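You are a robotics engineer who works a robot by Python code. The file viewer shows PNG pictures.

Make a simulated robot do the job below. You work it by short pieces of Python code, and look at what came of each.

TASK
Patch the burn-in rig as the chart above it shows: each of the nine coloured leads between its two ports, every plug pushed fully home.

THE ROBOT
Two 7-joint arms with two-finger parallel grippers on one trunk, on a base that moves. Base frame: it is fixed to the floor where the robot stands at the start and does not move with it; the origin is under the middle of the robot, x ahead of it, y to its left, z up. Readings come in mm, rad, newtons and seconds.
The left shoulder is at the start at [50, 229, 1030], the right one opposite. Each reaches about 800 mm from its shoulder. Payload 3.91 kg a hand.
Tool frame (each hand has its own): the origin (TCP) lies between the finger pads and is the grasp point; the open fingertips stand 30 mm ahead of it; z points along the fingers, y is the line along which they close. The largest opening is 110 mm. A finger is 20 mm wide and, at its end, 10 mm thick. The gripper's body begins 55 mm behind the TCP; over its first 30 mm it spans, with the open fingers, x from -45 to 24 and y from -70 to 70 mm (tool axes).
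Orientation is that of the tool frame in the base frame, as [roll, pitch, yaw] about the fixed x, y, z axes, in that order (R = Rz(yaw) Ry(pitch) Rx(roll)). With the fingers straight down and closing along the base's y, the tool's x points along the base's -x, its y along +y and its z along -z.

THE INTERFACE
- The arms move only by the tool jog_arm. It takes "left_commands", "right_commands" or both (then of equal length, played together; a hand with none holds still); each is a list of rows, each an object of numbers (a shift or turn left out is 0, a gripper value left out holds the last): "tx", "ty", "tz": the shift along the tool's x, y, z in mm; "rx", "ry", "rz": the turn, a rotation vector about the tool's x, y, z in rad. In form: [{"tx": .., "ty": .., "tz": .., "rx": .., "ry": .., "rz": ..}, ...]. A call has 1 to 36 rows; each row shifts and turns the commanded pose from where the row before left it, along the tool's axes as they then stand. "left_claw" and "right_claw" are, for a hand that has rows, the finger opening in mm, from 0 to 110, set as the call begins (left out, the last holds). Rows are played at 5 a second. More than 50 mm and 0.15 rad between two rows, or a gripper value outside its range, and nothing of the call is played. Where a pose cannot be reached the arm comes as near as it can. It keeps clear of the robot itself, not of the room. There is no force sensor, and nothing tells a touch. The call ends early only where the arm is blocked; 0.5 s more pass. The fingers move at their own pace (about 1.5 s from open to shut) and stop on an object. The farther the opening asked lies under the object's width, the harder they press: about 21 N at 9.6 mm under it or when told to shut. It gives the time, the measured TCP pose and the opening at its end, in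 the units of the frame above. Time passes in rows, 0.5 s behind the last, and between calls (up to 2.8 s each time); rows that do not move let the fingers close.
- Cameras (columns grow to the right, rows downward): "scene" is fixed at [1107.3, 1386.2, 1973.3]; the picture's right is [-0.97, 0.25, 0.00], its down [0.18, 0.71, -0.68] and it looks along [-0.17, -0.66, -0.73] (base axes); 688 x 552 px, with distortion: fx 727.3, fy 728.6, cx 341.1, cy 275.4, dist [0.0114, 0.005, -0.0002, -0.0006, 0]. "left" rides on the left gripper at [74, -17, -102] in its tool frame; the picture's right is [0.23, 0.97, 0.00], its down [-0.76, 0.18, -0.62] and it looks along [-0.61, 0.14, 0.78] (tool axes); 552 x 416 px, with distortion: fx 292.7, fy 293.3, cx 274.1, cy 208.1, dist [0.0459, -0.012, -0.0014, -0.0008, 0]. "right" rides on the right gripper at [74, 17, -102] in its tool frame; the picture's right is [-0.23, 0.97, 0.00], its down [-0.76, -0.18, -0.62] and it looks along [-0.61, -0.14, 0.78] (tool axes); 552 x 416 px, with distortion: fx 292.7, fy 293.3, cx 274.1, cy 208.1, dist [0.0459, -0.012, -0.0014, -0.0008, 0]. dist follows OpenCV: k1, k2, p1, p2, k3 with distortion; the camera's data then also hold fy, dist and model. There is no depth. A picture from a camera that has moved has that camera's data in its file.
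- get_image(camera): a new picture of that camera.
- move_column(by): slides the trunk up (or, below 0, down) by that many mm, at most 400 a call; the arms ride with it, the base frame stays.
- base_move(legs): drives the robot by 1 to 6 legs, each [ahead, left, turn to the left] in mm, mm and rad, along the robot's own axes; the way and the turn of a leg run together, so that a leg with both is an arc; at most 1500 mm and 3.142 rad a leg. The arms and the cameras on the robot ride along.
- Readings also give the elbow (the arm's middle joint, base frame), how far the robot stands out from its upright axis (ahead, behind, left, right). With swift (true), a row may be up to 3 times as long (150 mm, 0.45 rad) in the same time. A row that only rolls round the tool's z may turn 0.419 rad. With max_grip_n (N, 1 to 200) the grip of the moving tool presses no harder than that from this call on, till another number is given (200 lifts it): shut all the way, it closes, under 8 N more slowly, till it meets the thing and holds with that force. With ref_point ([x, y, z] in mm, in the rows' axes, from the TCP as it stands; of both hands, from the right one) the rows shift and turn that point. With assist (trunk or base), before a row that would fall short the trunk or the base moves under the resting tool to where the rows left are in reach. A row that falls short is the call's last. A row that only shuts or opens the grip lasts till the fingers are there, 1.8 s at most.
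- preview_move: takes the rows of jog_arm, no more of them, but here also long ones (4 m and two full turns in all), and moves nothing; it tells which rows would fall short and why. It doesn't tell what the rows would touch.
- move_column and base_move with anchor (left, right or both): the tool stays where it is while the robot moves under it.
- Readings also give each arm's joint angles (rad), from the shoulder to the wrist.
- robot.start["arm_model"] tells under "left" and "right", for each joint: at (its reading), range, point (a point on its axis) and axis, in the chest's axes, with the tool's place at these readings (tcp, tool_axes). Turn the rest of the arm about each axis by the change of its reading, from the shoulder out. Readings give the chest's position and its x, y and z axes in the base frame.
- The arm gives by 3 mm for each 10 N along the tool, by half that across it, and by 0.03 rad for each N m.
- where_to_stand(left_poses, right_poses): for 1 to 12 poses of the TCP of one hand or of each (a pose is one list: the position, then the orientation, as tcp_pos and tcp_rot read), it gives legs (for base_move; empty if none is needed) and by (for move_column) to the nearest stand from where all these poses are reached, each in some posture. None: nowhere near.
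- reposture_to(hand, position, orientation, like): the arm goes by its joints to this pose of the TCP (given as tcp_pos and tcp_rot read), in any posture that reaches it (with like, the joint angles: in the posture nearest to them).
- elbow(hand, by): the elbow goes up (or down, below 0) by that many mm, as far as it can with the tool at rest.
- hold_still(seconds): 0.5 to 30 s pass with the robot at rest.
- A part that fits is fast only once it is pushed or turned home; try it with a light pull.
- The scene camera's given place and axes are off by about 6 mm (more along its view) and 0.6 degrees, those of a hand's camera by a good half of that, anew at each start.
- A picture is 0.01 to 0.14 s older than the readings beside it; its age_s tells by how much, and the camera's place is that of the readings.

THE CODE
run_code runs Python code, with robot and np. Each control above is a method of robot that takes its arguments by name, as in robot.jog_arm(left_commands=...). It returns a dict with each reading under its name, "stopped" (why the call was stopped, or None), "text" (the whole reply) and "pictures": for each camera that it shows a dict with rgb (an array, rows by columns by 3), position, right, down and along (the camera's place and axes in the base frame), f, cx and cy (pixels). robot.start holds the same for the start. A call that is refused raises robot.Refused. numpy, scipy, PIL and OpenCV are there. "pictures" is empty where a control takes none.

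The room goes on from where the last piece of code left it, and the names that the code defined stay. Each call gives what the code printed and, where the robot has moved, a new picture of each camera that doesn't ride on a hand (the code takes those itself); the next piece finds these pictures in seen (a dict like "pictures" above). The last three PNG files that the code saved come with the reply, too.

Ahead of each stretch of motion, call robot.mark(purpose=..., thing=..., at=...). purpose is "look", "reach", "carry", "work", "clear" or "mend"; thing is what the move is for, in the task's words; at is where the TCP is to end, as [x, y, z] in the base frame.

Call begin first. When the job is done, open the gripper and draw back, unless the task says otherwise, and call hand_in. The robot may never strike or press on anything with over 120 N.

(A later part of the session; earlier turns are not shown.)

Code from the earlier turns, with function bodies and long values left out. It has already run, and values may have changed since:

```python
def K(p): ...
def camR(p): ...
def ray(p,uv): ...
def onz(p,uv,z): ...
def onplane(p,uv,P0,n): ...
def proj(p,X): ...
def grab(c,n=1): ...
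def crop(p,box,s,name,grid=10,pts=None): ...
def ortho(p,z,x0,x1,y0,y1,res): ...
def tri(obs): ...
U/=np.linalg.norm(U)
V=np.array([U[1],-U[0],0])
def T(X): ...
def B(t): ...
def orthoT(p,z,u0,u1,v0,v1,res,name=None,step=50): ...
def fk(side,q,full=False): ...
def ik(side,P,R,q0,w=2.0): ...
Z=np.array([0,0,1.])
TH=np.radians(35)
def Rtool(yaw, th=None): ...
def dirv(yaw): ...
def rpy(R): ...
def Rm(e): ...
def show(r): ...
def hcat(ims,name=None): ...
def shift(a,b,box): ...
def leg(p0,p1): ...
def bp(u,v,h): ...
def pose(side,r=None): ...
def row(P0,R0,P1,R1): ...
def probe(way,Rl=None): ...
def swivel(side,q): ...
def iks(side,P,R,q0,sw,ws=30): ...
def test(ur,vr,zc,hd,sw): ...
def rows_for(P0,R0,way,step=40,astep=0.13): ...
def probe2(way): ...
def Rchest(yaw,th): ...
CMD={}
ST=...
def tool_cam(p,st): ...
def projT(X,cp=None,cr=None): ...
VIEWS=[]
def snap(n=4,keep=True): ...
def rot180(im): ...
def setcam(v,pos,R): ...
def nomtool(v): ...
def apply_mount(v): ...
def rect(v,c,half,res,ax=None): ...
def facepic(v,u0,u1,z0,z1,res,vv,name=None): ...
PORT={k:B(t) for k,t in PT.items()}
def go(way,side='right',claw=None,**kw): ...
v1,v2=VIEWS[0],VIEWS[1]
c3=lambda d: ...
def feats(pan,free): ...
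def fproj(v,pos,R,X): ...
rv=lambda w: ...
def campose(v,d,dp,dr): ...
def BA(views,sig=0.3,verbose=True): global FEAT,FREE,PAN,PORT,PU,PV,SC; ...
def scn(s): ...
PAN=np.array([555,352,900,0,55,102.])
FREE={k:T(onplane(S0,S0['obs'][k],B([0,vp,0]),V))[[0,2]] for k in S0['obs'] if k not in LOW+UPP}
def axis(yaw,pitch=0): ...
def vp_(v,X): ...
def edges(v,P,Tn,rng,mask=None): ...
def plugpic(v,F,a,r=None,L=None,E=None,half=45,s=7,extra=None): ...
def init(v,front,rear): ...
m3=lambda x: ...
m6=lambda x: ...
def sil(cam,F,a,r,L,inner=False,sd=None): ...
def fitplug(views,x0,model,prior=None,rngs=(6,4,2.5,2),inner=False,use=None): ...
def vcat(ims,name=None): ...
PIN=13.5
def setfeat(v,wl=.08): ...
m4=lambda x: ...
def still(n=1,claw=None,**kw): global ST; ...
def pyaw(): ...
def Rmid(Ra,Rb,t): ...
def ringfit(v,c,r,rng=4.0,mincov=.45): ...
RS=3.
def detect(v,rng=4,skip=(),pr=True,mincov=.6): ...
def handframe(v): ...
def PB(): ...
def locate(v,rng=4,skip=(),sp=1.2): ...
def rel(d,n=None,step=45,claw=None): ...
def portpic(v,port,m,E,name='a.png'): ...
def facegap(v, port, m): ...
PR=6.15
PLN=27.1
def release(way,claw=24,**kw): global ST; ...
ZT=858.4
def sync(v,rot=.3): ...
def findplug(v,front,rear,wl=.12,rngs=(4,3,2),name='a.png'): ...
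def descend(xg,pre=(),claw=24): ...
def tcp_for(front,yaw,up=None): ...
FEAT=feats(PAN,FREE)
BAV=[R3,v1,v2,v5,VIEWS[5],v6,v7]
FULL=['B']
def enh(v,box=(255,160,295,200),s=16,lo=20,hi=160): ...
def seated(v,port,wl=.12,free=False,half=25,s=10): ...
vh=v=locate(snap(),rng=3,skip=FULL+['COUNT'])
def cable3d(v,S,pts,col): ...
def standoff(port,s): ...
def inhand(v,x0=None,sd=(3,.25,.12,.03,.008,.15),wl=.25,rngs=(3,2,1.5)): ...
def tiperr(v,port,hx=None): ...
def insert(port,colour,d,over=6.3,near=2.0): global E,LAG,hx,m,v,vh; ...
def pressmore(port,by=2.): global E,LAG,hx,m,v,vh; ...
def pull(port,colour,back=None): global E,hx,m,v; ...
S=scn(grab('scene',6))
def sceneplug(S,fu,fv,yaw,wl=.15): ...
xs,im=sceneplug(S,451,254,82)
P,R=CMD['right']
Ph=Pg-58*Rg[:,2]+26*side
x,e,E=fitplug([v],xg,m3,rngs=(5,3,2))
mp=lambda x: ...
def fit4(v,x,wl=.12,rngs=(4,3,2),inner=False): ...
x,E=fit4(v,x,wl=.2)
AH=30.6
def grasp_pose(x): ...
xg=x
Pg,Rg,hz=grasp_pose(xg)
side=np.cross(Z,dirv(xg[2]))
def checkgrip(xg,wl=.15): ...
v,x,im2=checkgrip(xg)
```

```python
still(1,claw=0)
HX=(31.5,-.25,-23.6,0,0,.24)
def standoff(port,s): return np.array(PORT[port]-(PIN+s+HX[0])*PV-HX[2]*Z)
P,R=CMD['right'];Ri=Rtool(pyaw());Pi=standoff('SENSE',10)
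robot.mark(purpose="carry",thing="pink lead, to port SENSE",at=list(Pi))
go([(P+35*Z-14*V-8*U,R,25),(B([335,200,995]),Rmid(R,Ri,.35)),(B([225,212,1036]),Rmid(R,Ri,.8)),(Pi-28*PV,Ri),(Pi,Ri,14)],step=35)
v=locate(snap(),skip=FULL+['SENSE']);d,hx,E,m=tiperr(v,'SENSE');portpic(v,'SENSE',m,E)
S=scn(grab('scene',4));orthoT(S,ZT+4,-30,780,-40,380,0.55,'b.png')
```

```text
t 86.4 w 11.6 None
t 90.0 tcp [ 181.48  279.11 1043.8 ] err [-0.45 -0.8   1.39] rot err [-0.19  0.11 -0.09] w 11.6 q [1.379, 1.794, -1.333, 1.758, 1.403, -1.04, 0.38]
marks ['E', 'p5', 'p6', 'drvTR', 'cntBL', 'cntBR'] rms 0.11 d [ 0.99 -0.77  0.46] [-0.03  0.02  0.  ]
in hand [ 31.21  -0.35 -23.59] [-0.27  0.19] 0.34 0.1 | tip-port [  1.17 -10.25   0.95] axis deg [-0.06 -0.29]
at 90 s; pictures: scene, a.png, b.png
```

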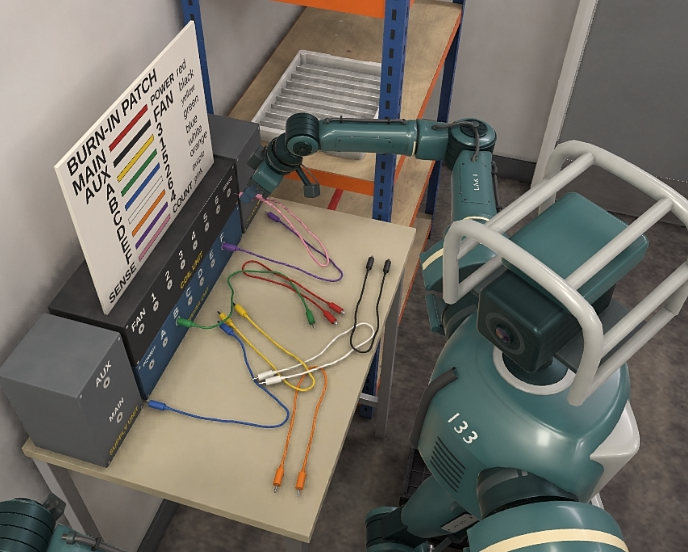

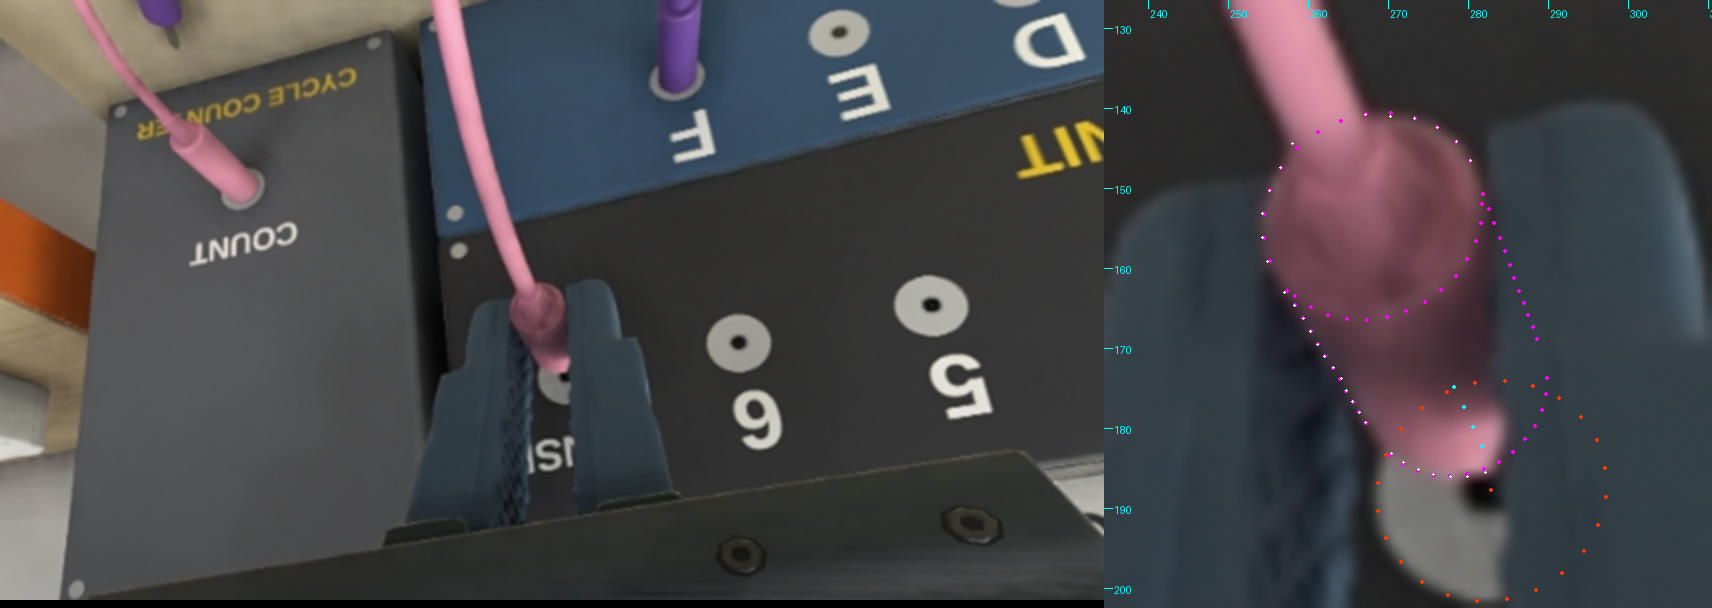

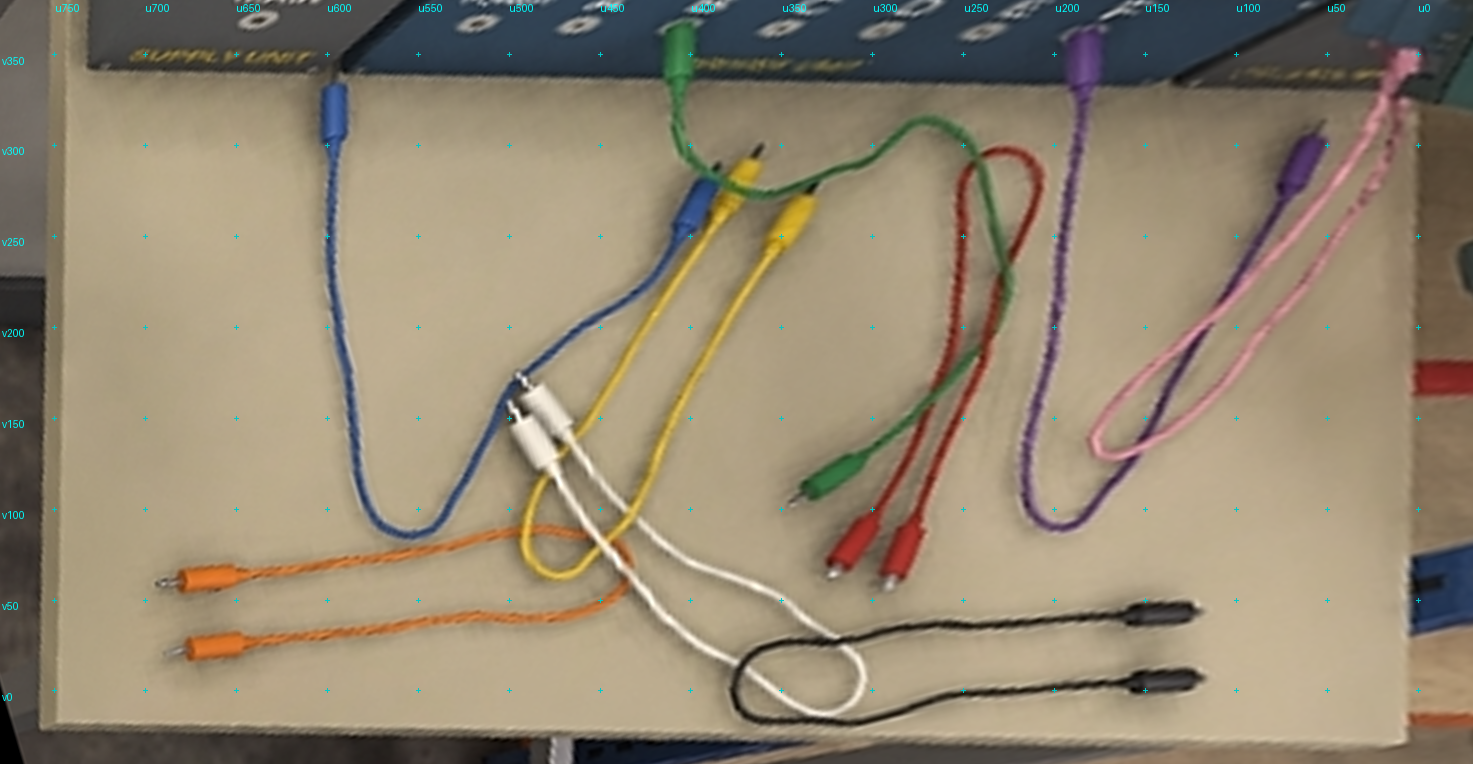

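```python
v8=v
for k,uv in (('coilBR',(229,124.7)),('cntTR',(37.5,294))):
    FREE[k]=T(onplane(v,uv,FEAT['cntBL'],PV))[[0,2]];FEAT=feats(PAN,FREE);o=ringfit(v,FEAT[k],RS,2)
    if o is not None: v['obs'][k]=o[0]
vF=[q for q in VIEWS if 'obs' in q and 'D' in q['obs'] and 'cntBL' in q['obs'] and 'drvTR' in q['obs'] and q is not v2]
BAV+= [v8,vF[1]]
BA(BAV,sig=.15,verbose=False);print(T(PORT['COUNT']))
for q,pt in ((vh,'F'),):
    locate(q,skip=FULL);HX_=HX;HX=(29.7,-.25,-25.0,0,0,.25);tiperr(q,pt);HX=HX_
d,hx,E,m=tiperr(v,'SENSE')
AIM=np.array([-.1,0,-.25])
def insert(port,colour,d,over=7.4,near=2.0):
    global v,hx,E,m,vh,LAG
    robot.mark(purpose="work",thing=f"{colour} plug into port {port.lstrip('p')}",at=list(tcp_for(PORT[port],pyaw())))
    def meas():
        global v,hx,E,m
        v=locate(snap(),rng=3,skip=FULL+[port]);d,hx,E,m=tiperr(v,port,hx);return d-AIM
    d=d-AIM
    if np.hypot(d[0],d[2])>.5 or d[1]<-12:
        if rel([-d[0],max(0,-near-d[1]),-d[2]],step=12) is None: return False
        d=meas()
        if np.hypot(d[0],d[2])>1.4:
            rel([-d[0],max(0,-1.5-d[1]),-d[2]]);d=meas()
            if np.hypot(d[0],d[2])>1.4: print('not aligned');return False
    P,R=CMD['right'];Pa=P+PB()@np.array([-d[0],max(0,-d[1]-.3),-d[2]]);Pm=Pa+PV*(min(-d[1],.3)+6.)
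    go([(Pa,R,6),(Pm,R,3.5)])
    d=meas()
    if d[1]<2.5: print('did not enter');portpic(v,port,m,E);return False
    go([(Pm+PV*(PIN-6+over),R,5)])
    d=meas();vh=v;g=facegap(v,port,m);LAG=PIN+over-d[1];print('lag',round(LAG,1));portpic(v,port,m,E)
    return d[1]>PIN-.7 and LAG>6.3
ok=insert('SENSE','pink',d);print(ok)
if ok: print(pull('SENSE','pink'))
```

```text
mount [-0.59  0.4   1.43] +- [0.36 0.37 0.55] [-0.3  -0.1   0.09] scene [1.17 1.61 1.22] [ 0.05  0.8  -0.55]
panel [551.46 338.1  918.88   0.85  52.94  99.96] +- [0.49 0.53 0.45 0.5  0.08 0.17]
rms [0.27, 1.36, 0.09, 0.06, 0.08, 0.04, 0.05, 0.03, 0.02, 0.04, 0.05]
[ 66.98 333.18 918.51]
marks ['D', 'E', 'drvTR', 'drvBR', 'cntBL'] rms 0.06 d [ 0.04  0.03 -1.26] [-0.03 -0.05 -0.12]
in hand [ 28.51  -0.21 -25.  ] [ 0.37 -0.08] 0.28 0.16 | tip-port [-0.1  13.97 -0.48] axis deg [-0.06 -0.56]
in hand [ 31.21  -0.35 -23.59] [-0.23  0.19] 0.35 0.1 | tip-port [  1.21 -10.05   0.9 ] axis deg [ 0.02 -0.27]
t 90.7 tcp [ 181.42  287.47 1043.5 ] err [ 0.91 -0.48  2.25] rot err [-0.19  0.11 -0.09] w 11.6 q [1.377, 1.772, -1.33, 1.723, 1.407, -1.038, 0.365]
marks ['E', 'p5', 'p6', 'coilBR', 'drvTR', 'cntBL', 'cntTR', 'cntBR'] rms 0.07 d [ 0.64 -0.25  0.13] [0.12 0.03 0.08]
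in hand [ 31.19  -0.36 -23.59] [-0.3   0.15] 0.37 0.1 | tip-port [-0.75 -2.29 -0.09] axis deg [ 0.08 -0.29]
t 91.7 tcp [ 180.3   294.47 1042.6 ] err [-0.74 -1.77  1.51] rot err [-0.17  0.3  -0.27] w 11.6 q [1.375, 1.745, -1.325, 1.693, 1.403, -1.045, 0.363]
marks ['p5', 'p6', 'coilBR', 'drvTR', 'cntBL', 'cntTR', 'cntBR'] rms 0.04 d [-0.55  1.27  0.15] [ 0.09 -0.07  0.01]
in hand [ 31.2   -0.36 -23.59] [-0.32  0.15] 0.37 0.12 | tip-port [-0.32  4.87 -0.62] axis deg [-0.03 -0.5 ]
t 92.6 tcp [ 180.78  305.07 1043.4 ] err [-0.03 -6.08  2.31] rot err [ 0.27  0.84 -0.15] w 11.6 q [1.374, 1.703, -1.314, 1.642, 1.405, -1.065, 0.347]
marks ['p5', 'p6', 'coilBR', 'drvTR', 'cntTL', 'cntBR'] rms 0.89 d [0.68 0.4  0.15] [ 0.1  -0.23 -0.05]
in hand [ 31.12  -0.36 -23.59] [-0.14  0.11] 0.35 0.09 | tip-port [-0.36 14.67 -0.71] axis deg [-0.22 -0.64]
gap 0.1 side -0.15 range bias -1.39
lag 6.2
False
at 93 s; pictures: scene, a.png
```

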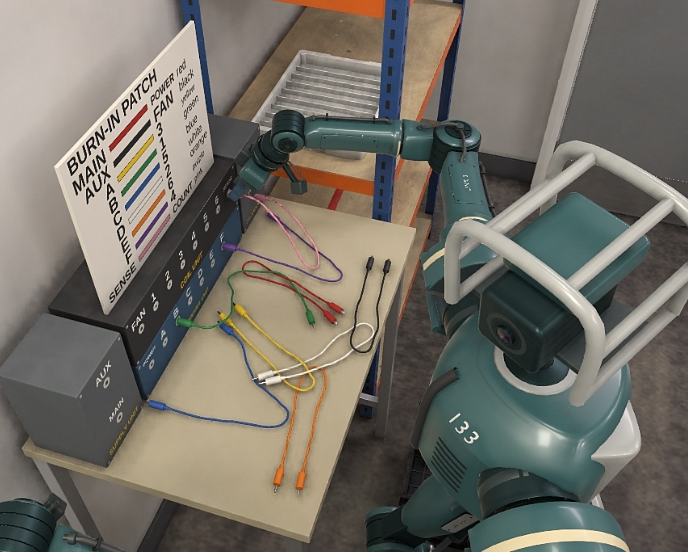

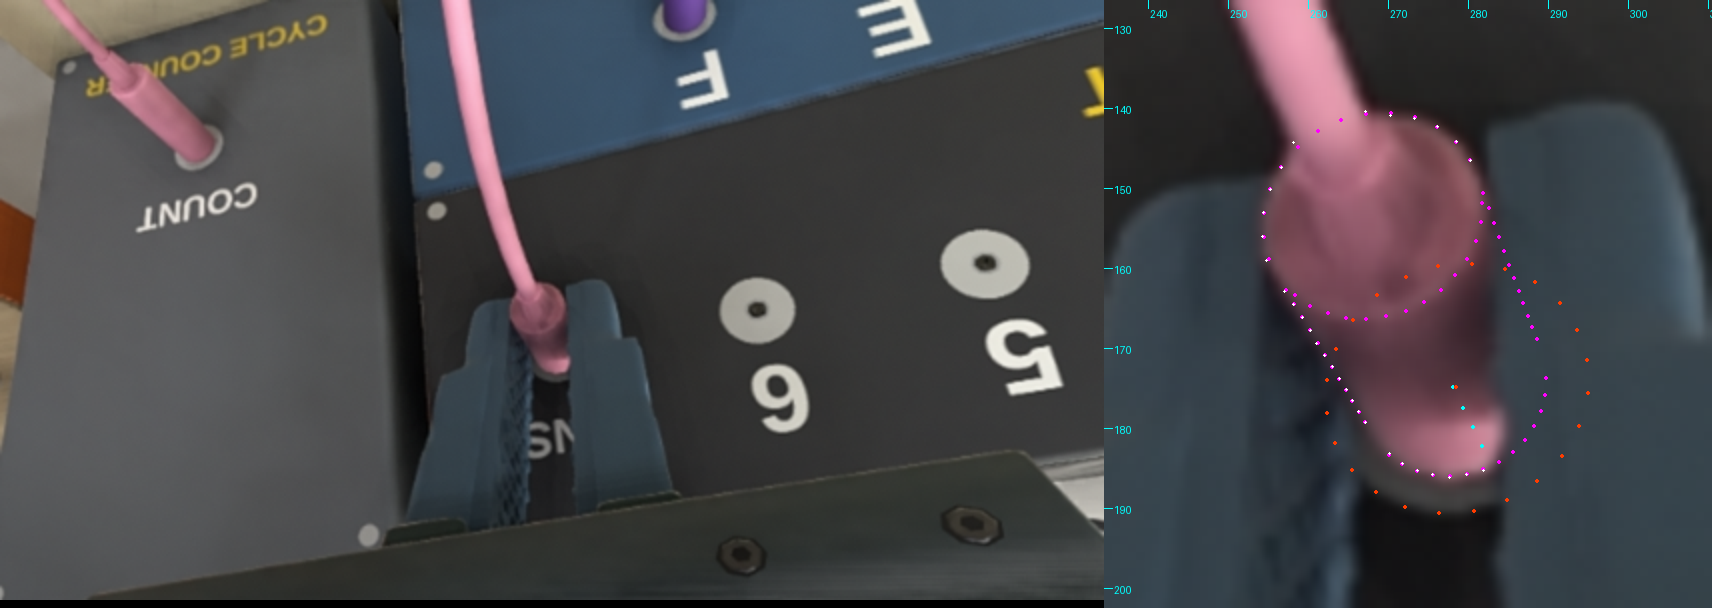

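```python
uv=vh['obs'].pop('cntTL');locate(vh,rng=3,skip=FULL+['SENSE','cntTL']);FREE['cntTL']=T(onplane(vh,uv,FEAT['cntBL'],PV))[[0,2]];FEAT=feats(PAN,FREE);print(FREE['cntTL'],FREE['cntTR'])
d,hx,E,m=tiperr(vh,'SENSE',hx);facegap(vh,'SENSE',m)
print(pull('SENSE','pink'))
S=scn(grab('scene',6));crop(S,(200,290,390,440),8,'b.png')
```

```text
marks ['p5', 'p6', 'coilBR', 'drvTR', 'cntBR'] rms 0.05 d [0.69 0.7  0.28] [ 0.17 -0.05  0.03]
[ 123.92 1060.74] [  10.11 1060.52]
in hand [ 31.12  -0.36 -23.59] [-0.14  0.11] 0.35 0.09 | tip-port [-0.3  14.88 -0.73] axis deg [-0.13 -0.84]
gap -0.18 side -0.12 range bias -1.32
in hand [ 31.12  -0.36 -23.59] [-0.14  0.11] 0.35 0.09 | tip-port [-0.3  14.88 -0.73] axis deg [-0.13 -0.83]
t 93.4 tcp [ 181.16  305.3  1042.2 ] err [0.23 2.19 1.11] rot err [-0.4   0.04 -0.3 ] w 11.6 q [1.368, 1.719, -1.316, 1.663, 1.396, -1.042, 0.36]
marks ['p5', 'p6', 'coilBR', 'drvTR', 'cntTL', 'cntBR'] rms 0.04 d [ 0.95  0.12 -0.27] [0.08 0.01 0.01]
in hand [ 31.16  -0.37 -23.59] [-0.22  0.11] 0.38 0.1 | tip-port [-0.3  14.93 -0.68] axis deg [-0.19 -0.06]
plug moved 0.04 cmd-actual [-0.75 -1.95 -0.65]
True
at 93 s; pictures: scene, a.png, b.png
```

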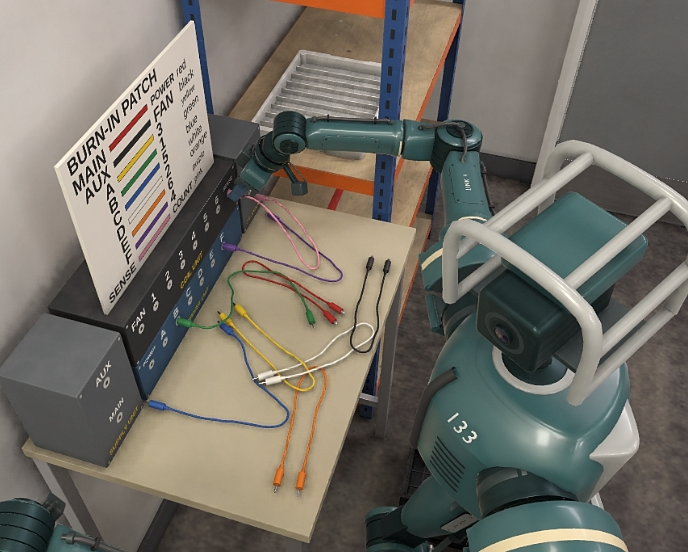

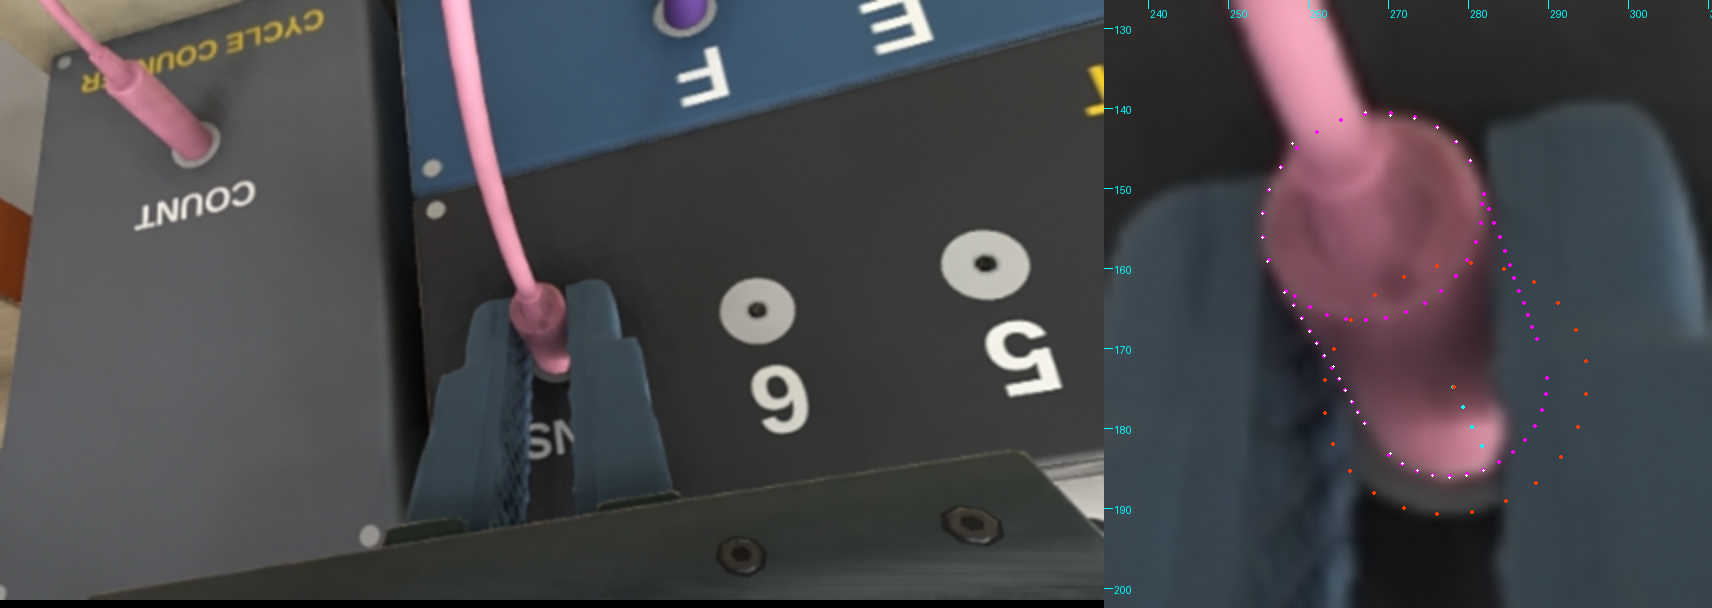

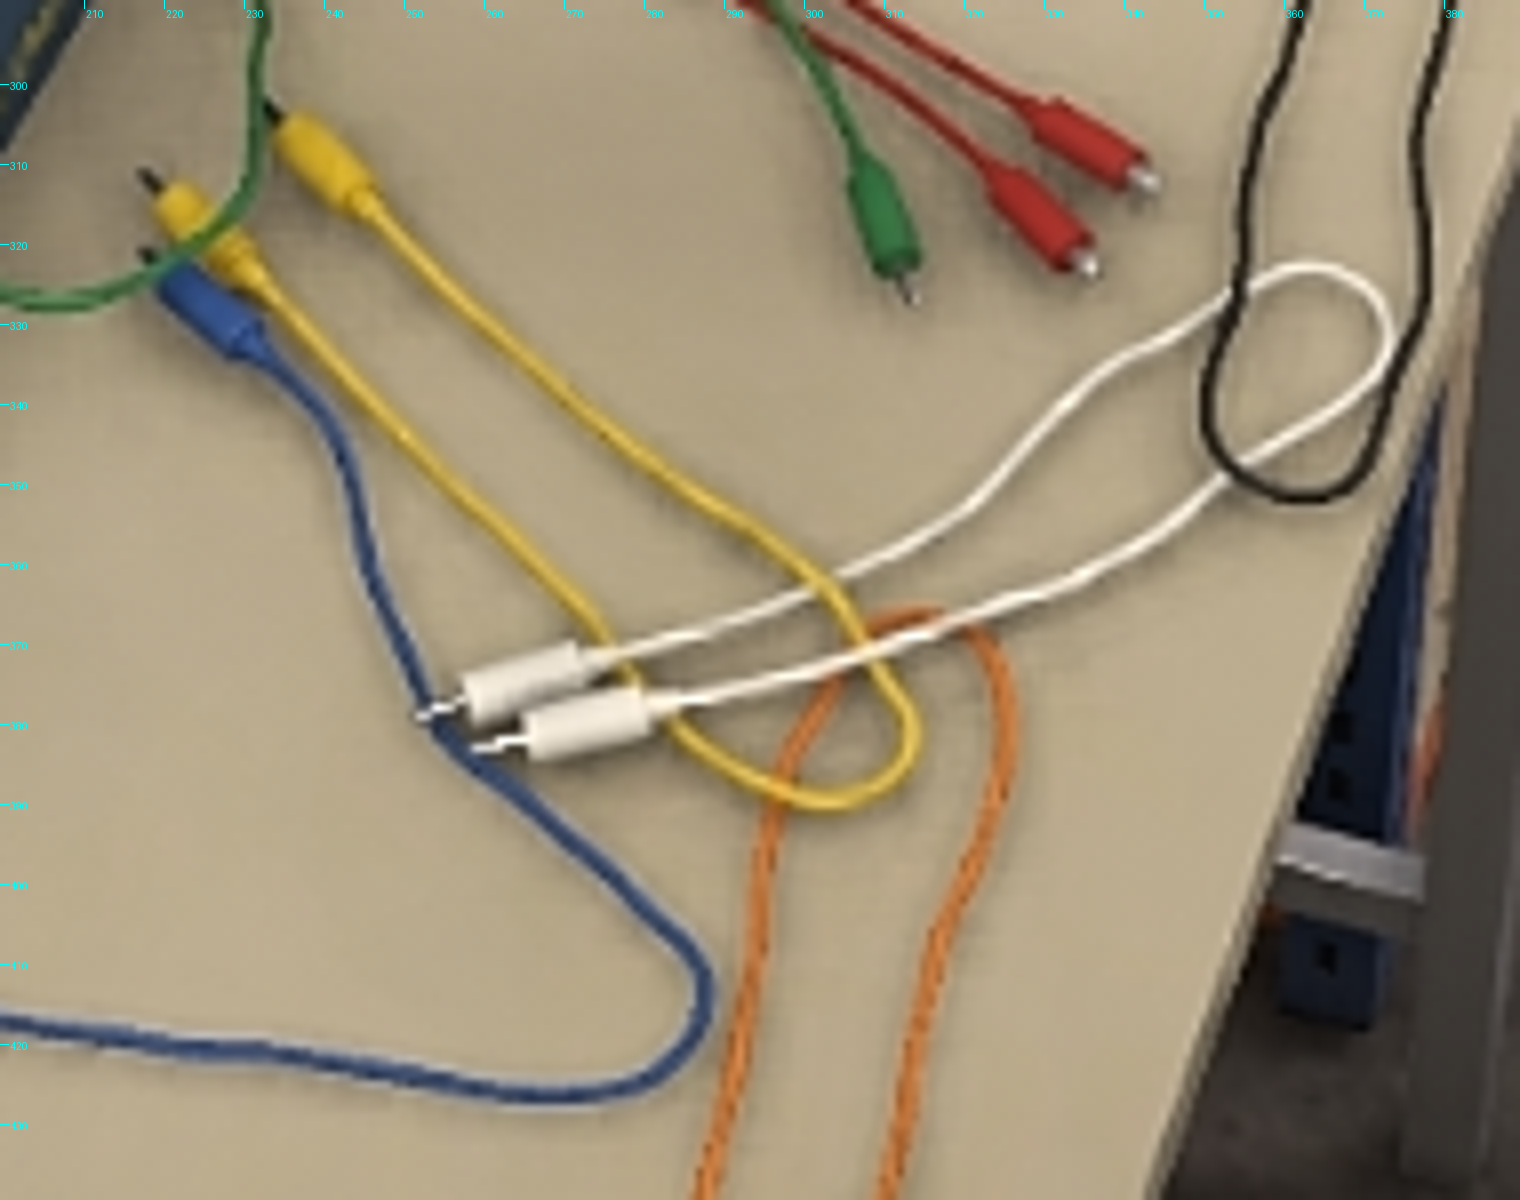

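```python
def pose_corner(pt,yaw,th,dz=-.6):
    R=Rtool(yaw,th);c=R@np.array([10,0,30.]);P=B([pt[0],pt[1],ZT+.85+dz])-c-1.5*dirv(yaw)
    return P,R
Pg,Rg=pose_corner((446,209),np.radians(-52),np.radians(22))
P,R=CMD['right'];Ph=Pg-62*Rg[:,2]
robot.mark(purpose="reach",thing="blue lead",at=list(Pg))
release([(P-36*R[:,2]+2*PV,R,18),(B([310,245,1055]),Rmid(R,Rg,.3)),(B([430,205,985]),Rmid(R,Rg,.85)),(Ph,Rg)],claw=16)
v=locate(snap(),skip=FULL);sync(v)
crop(v,(0,0,552,300),3,'a.png',grid=20);orthoT(v,ZT+2,340,540,120,330,.2,'b.png',step=10)
```

```text
t 96.9 tcp [467.27 190.23 947.3 ] err [ 0.23 -2.33 -0.4 ] w 15.7 q [1.271, 1.028, -1.389, 2.07, 1.096, -1.824, 2.238]
marks ['A', 'C'] rms 0.01 d [-0.07  0.62 -0.17] [-0.06  0.04  0.05]
sync [ 0.37  0.09 -0.01] [-0.18 -0.28 -0.19]
at 97 s; pictures: scene, a.png, b.png
```

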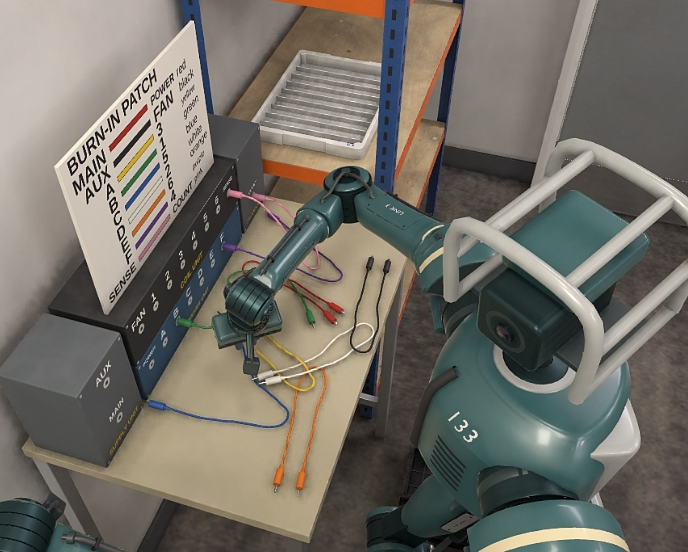

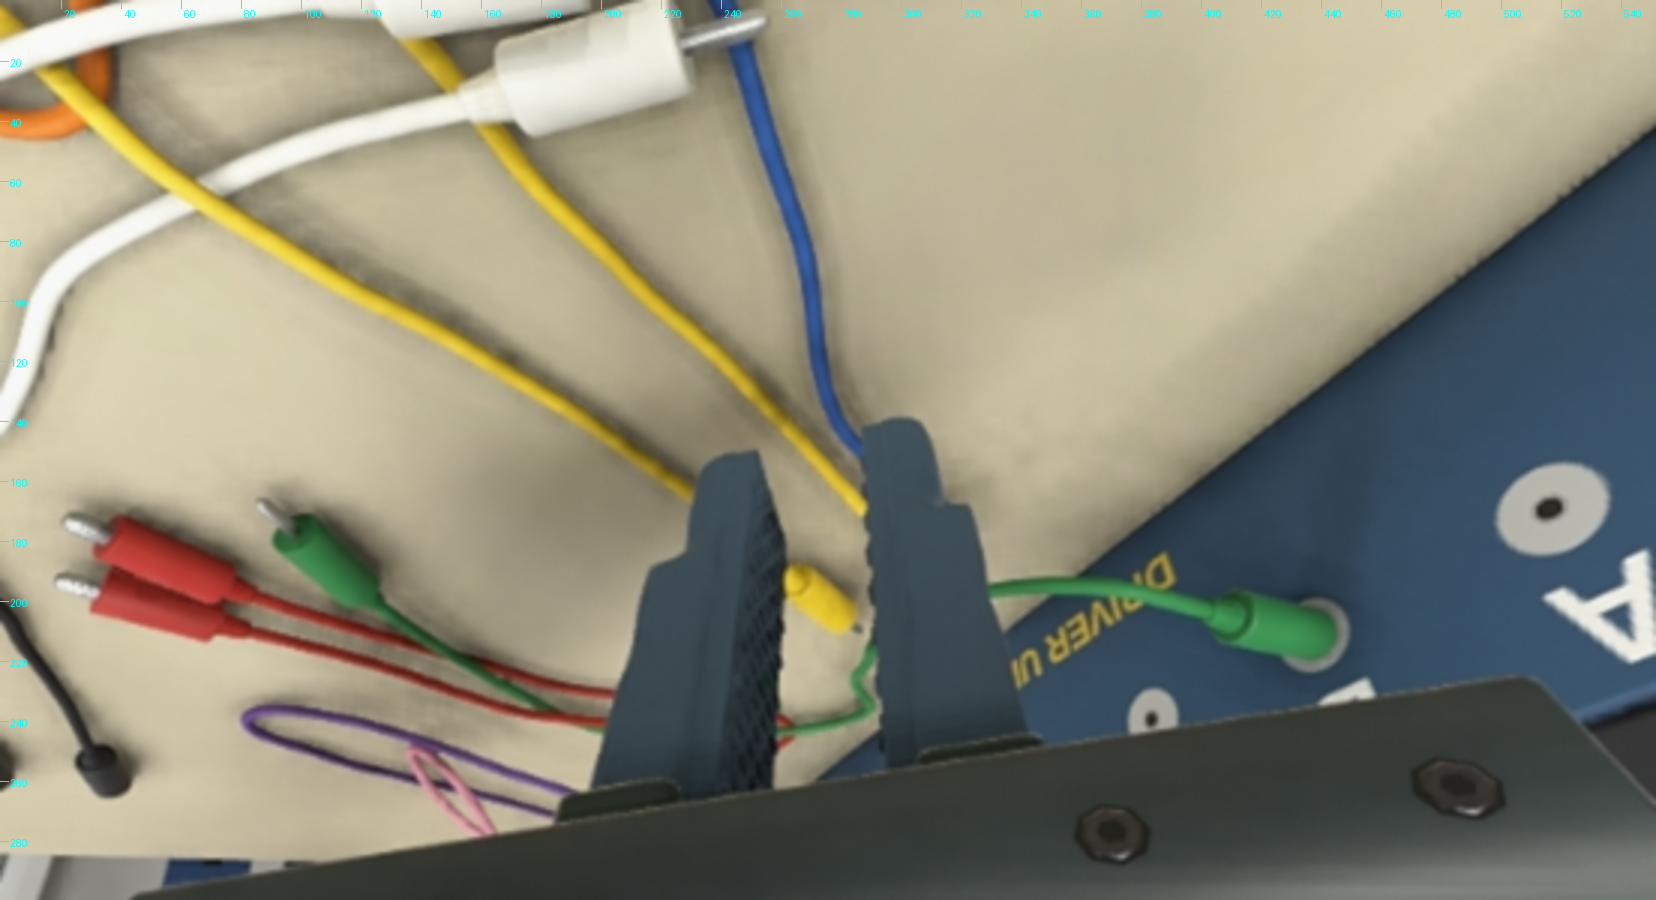

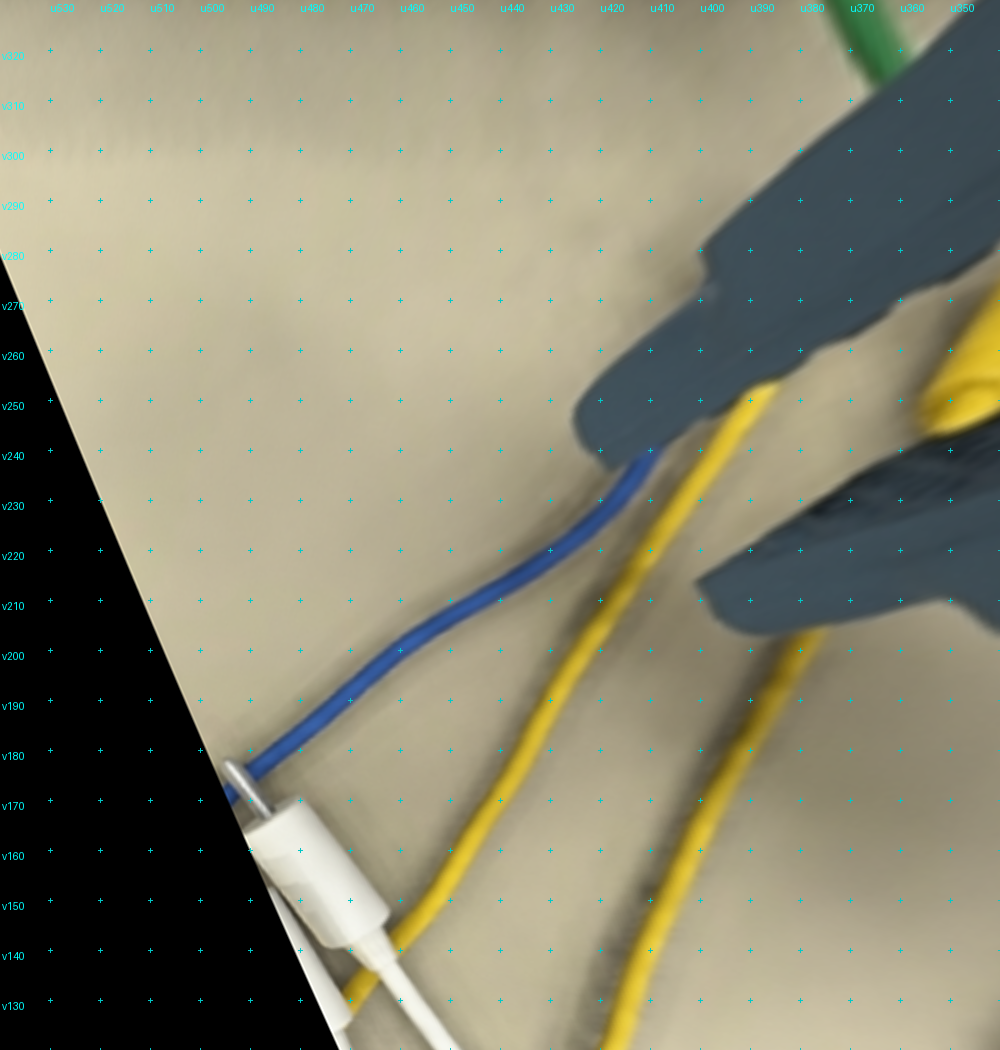

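```python
Pg,Rg=pose_corner((445.5,209.5),np.radians(-57),np.radians(22))
go([(Pg-18*Rg[:,2],Rg,25),(Pg,Rg,9)])
va=locate(snap(),skip=FULL)
still(1,claw=0)
vb=locate(snap(),skip=FULL)
hcat([crop(va,(160,60,400,240),3.5,None,grid=0),crop(vb,(160,60,400,240),3.5,None,grid=0)],'a.png')
```

```text
t 98.0 tcp [447.57 206.92 890.7 ] err [-0.84 -0.7   0.49] rot err [0.11 0.03 0.01] w 15.6 q [1.197, 1.042, -1.466, 1.965, 1.021, -1.688, 2.267]
no marks
t 98.8 w 2.9 None
no marks
at 99 s; pictures: scene, a.png
```

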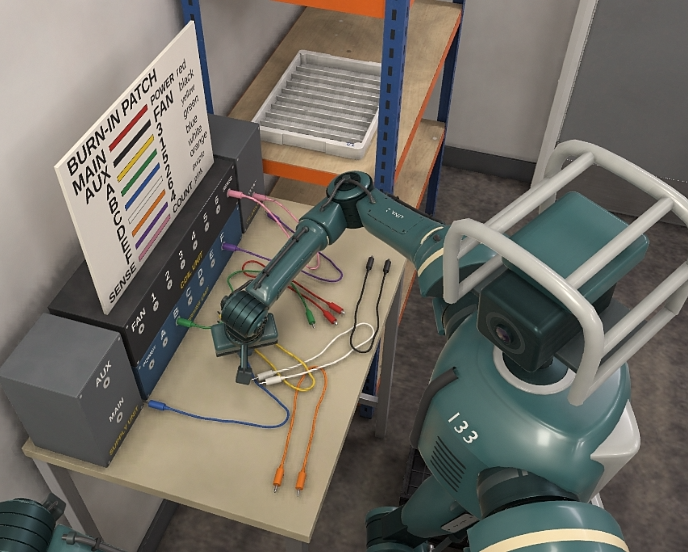

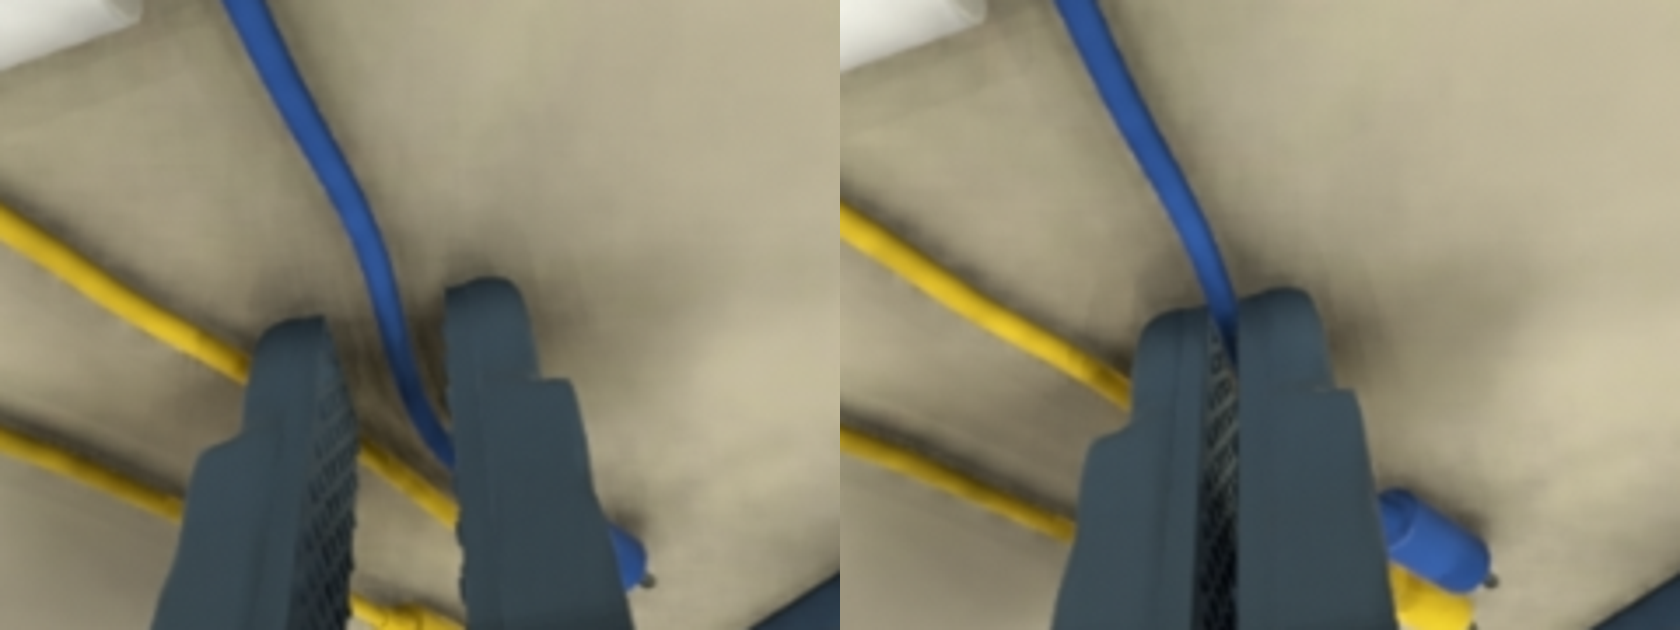

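```python
P1,R1=pose_corner((522,205),np.radians(-45),np.radians(22),dz=1.2)
robot.mark(purpose="work",thing="blue lead, drawn clear of the yellow plug",at=list(P1))
go([(Pg+2.5*Z+8*U,Rg),(P1,R1,22)])
v=locate(snap(),skip=FULL)
S=scn(grab('scene',4));orthoT(S,ZT+4,300,780,-40,380,0.4,'b.png');crop(v,(0,0,552,300),2.5,'a.png',grid=20)
```

```text
t 100.3 tcp [524.55 200.65 893.8 ] err [ 0.1  -1.9   1.79] rot err [ 0.12  0.23 -0.07] w 2.9 q [1.234, 0.843, -1.497, 1.934, 0.997, -1.716, 2.211]
marks ['drvBL'] rms 0.01 d [0.86 0.58 0.98] [-0.   -0.04  0.02]
at 102 s; pictures: scene, b.png, a.png
```

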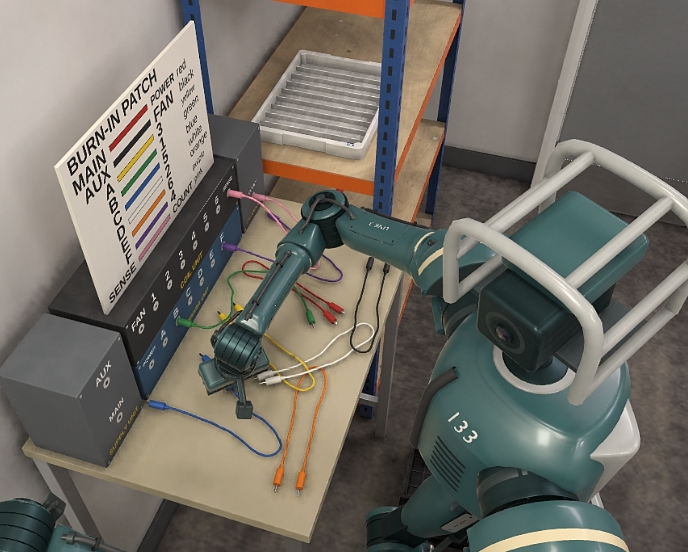

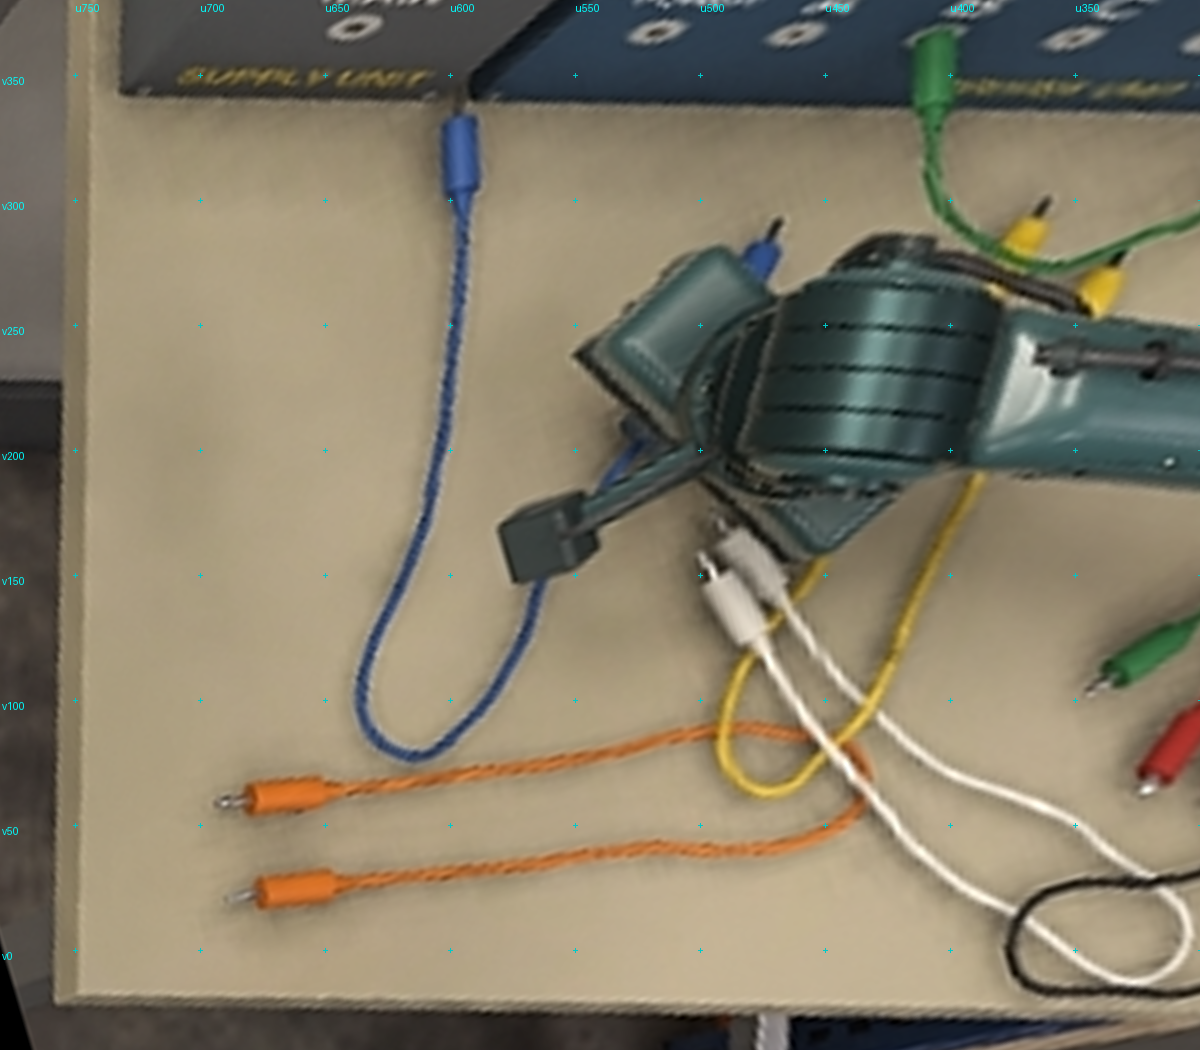

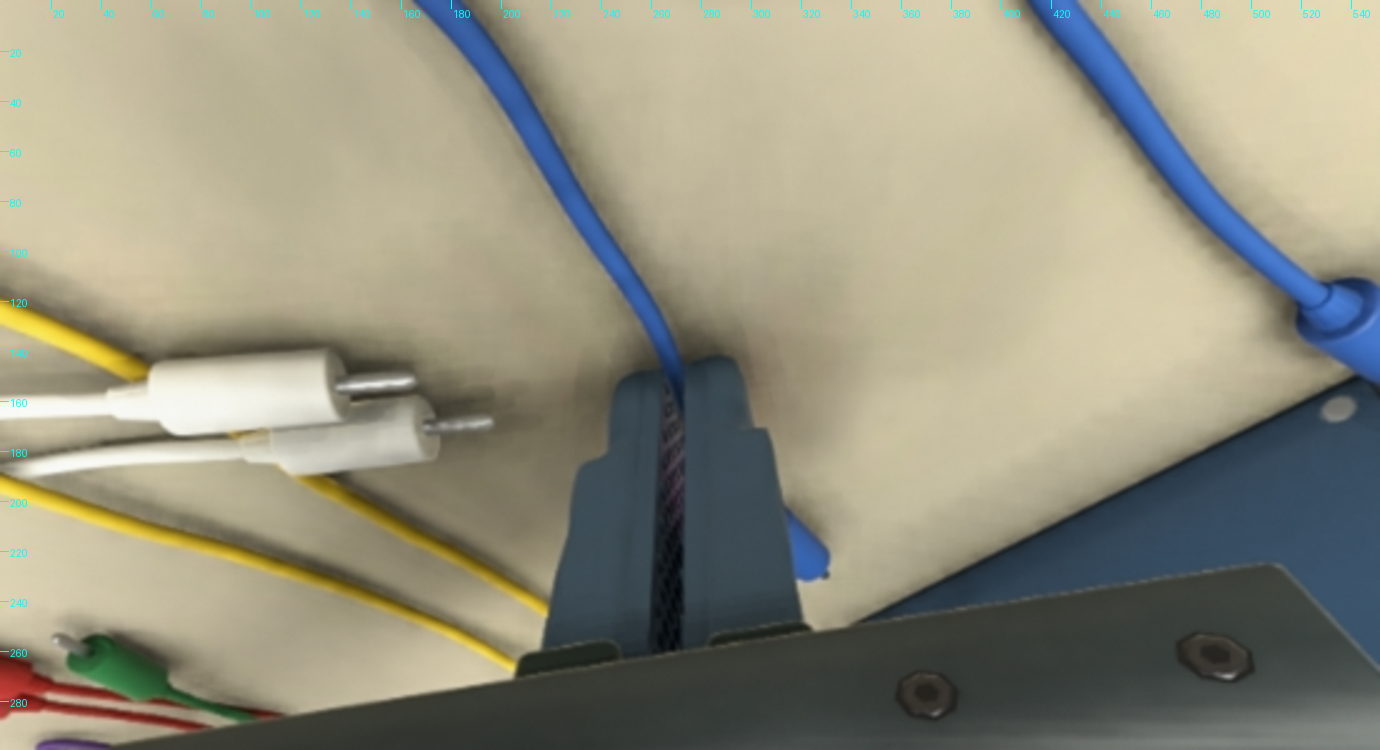

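```python
vw=v
def initz(v,front,rear,zf=PR,zr=PR):
    a=T(onz(v,front,ZT+zf));b=T(onz(v,rear,ZT+zr));d=a-b;return [a[0],a[1],np.arctan2(d[0],d[1])]
x2,E2=fit4(v,initz(v,(133,153),(62,160)),wl=1.);x1,E1=fit4(v,initz(v,(170,170),(110,176)),wl=1.)
hcat([plugpic(v,*mp(x2),E=E2[0],half=55,s=7),plugpic(v,*mp(x1),E=E1[0],half=55,s=7)],'a.png')
setfeat(S,1.);print(fitplug([v,S],x2,mp,rngs=(2,1.5))[:2])
def reach(P,R,zc,sw=90,q0=None):
    C=np.array(ST['chest position']);C[2]=zc;Rc=np.array(ST['chest axes']).T
    q,e=iks('right',Rc.T@(P-C),Rc.T@R,np.array(ST['right_joint angles'] if q0 is None else q0),np.radians(sw));p,r_,pts=fk('right',q,True)
    return round(e,1),q,round(np.linalg.norm(pts[5]-pts[1])),T(Rc@pts[3]+C).round()
q0=[1.1,1.5,-1.3,2.,1.5,-1,0]
for nm,(a,b,y) in dict(white=(494,148,33),green=(340,110,125),red=(322,68,150),red2=(290,60,160),orange=(682,62,95),black=(125,45,-88),purple=(61,302,-22)).items():
    Pg,Rg,_=grasp_pose([a,b,np.radians(y),-1e-3]);q0[6]=-np.radians(y)*.8+.6
    print(nm,reach(Pg,Rg,1269,q0=q0),reach(Pg-55*Rg[:,2],Rg,1269,q0=q0))
```

```text
plug [494.19 148.1 ] [24.6  -9.96] 0.32
plug [488.28 165.57] [35.53 -2.14] 0.34
(array([494.09, 147.93,   0.45,  -0.16]), np.float64(0.30691171302145953))
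white (np.float64(0.0), array([ 0.03,  1.22, -0.79,  2.22,  0.28, -0.84,  0.96]), 307, array([ 154.,  -66., 1150.])) (np.float64(0.0), array([-0.44,  1.26, -0.27,  2.41,  0.35, -0.9 ,  0.88]), 256, array([ 132., -103., 1171.]))
green (np.float64(0.0), array([-0.15,  1.21, -0.19,  1.51,  1.8 , -1.43, -1.98]), 472, array([ 147.,  -79., 1154.])) (np.float64(0.0), array([-0.16,  1.28, -0.1 ,  1.48,  1.87, -1.53, -2.  ]), 478, array([ 140.,  -73., 1177.]))
red (np.float64(0.0), array([-0.08,  1.21, -0.28,  1.57,  1.68, -1.6 , -2.26]), 460, array([ 149.,  -72., 1154.])) (np.float64(0.0), array([ 0.04,  1.29, -0.32,  1.52,  1.76, -1.69, -2.27]), 469, array([ 146.,  -57., 1177.]))
red2 (np.float64(0.0), array([-0.09,  1.21, -0.26,  1.54,  1.61, -1.68, -2.43]), 466, array([ 149.,  -73., 1154.])) (np.float64(0.0), array([ 0.07,  1.29, -0.34,  1.49,  1.69, -1.76, -2.45]), 475, array([ 148.,  -55., 1177.]))
orange (np.float64(0.0), array([ 0.99,  0.88, -1.69,  2.01,  1.03, -0.64, -0.1 ]), 360, array([ 262.,   64., 1152.])) (np.float64(0.0), array([ 1.  ,  1.04, -1.58,  2.15,  1.15, -0.72, -0.2 ]), 326, array([ 225.,   47., 1174.]))
black (np.float64(4.0), array([ 1.72,  1.81, -2.54,  2.07,  0.63, -1.36,  2.53]), 346, array([ 111., -132., 1243.])) (np.float64(2.2), array([ 1.92,  1.94, -2.54,  2.23,  0.63, -1.61,  2.42]), 306, array([ 111., -163., 1220.]))
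purple (np.float64(0.0), array([-0.39,  1.18,  0.15,  1.27,  0.95, -0.67,  0.57]), 516, array([ 138., -106., 1154.])) (np.float64(2.8), array([ 2.19,  1.9 , -2.54,  1.53,  0.96, -0.69,  0.75]), 468, array([ 116., -137., 1204.]))
at 102 s; pictures: a.png
```

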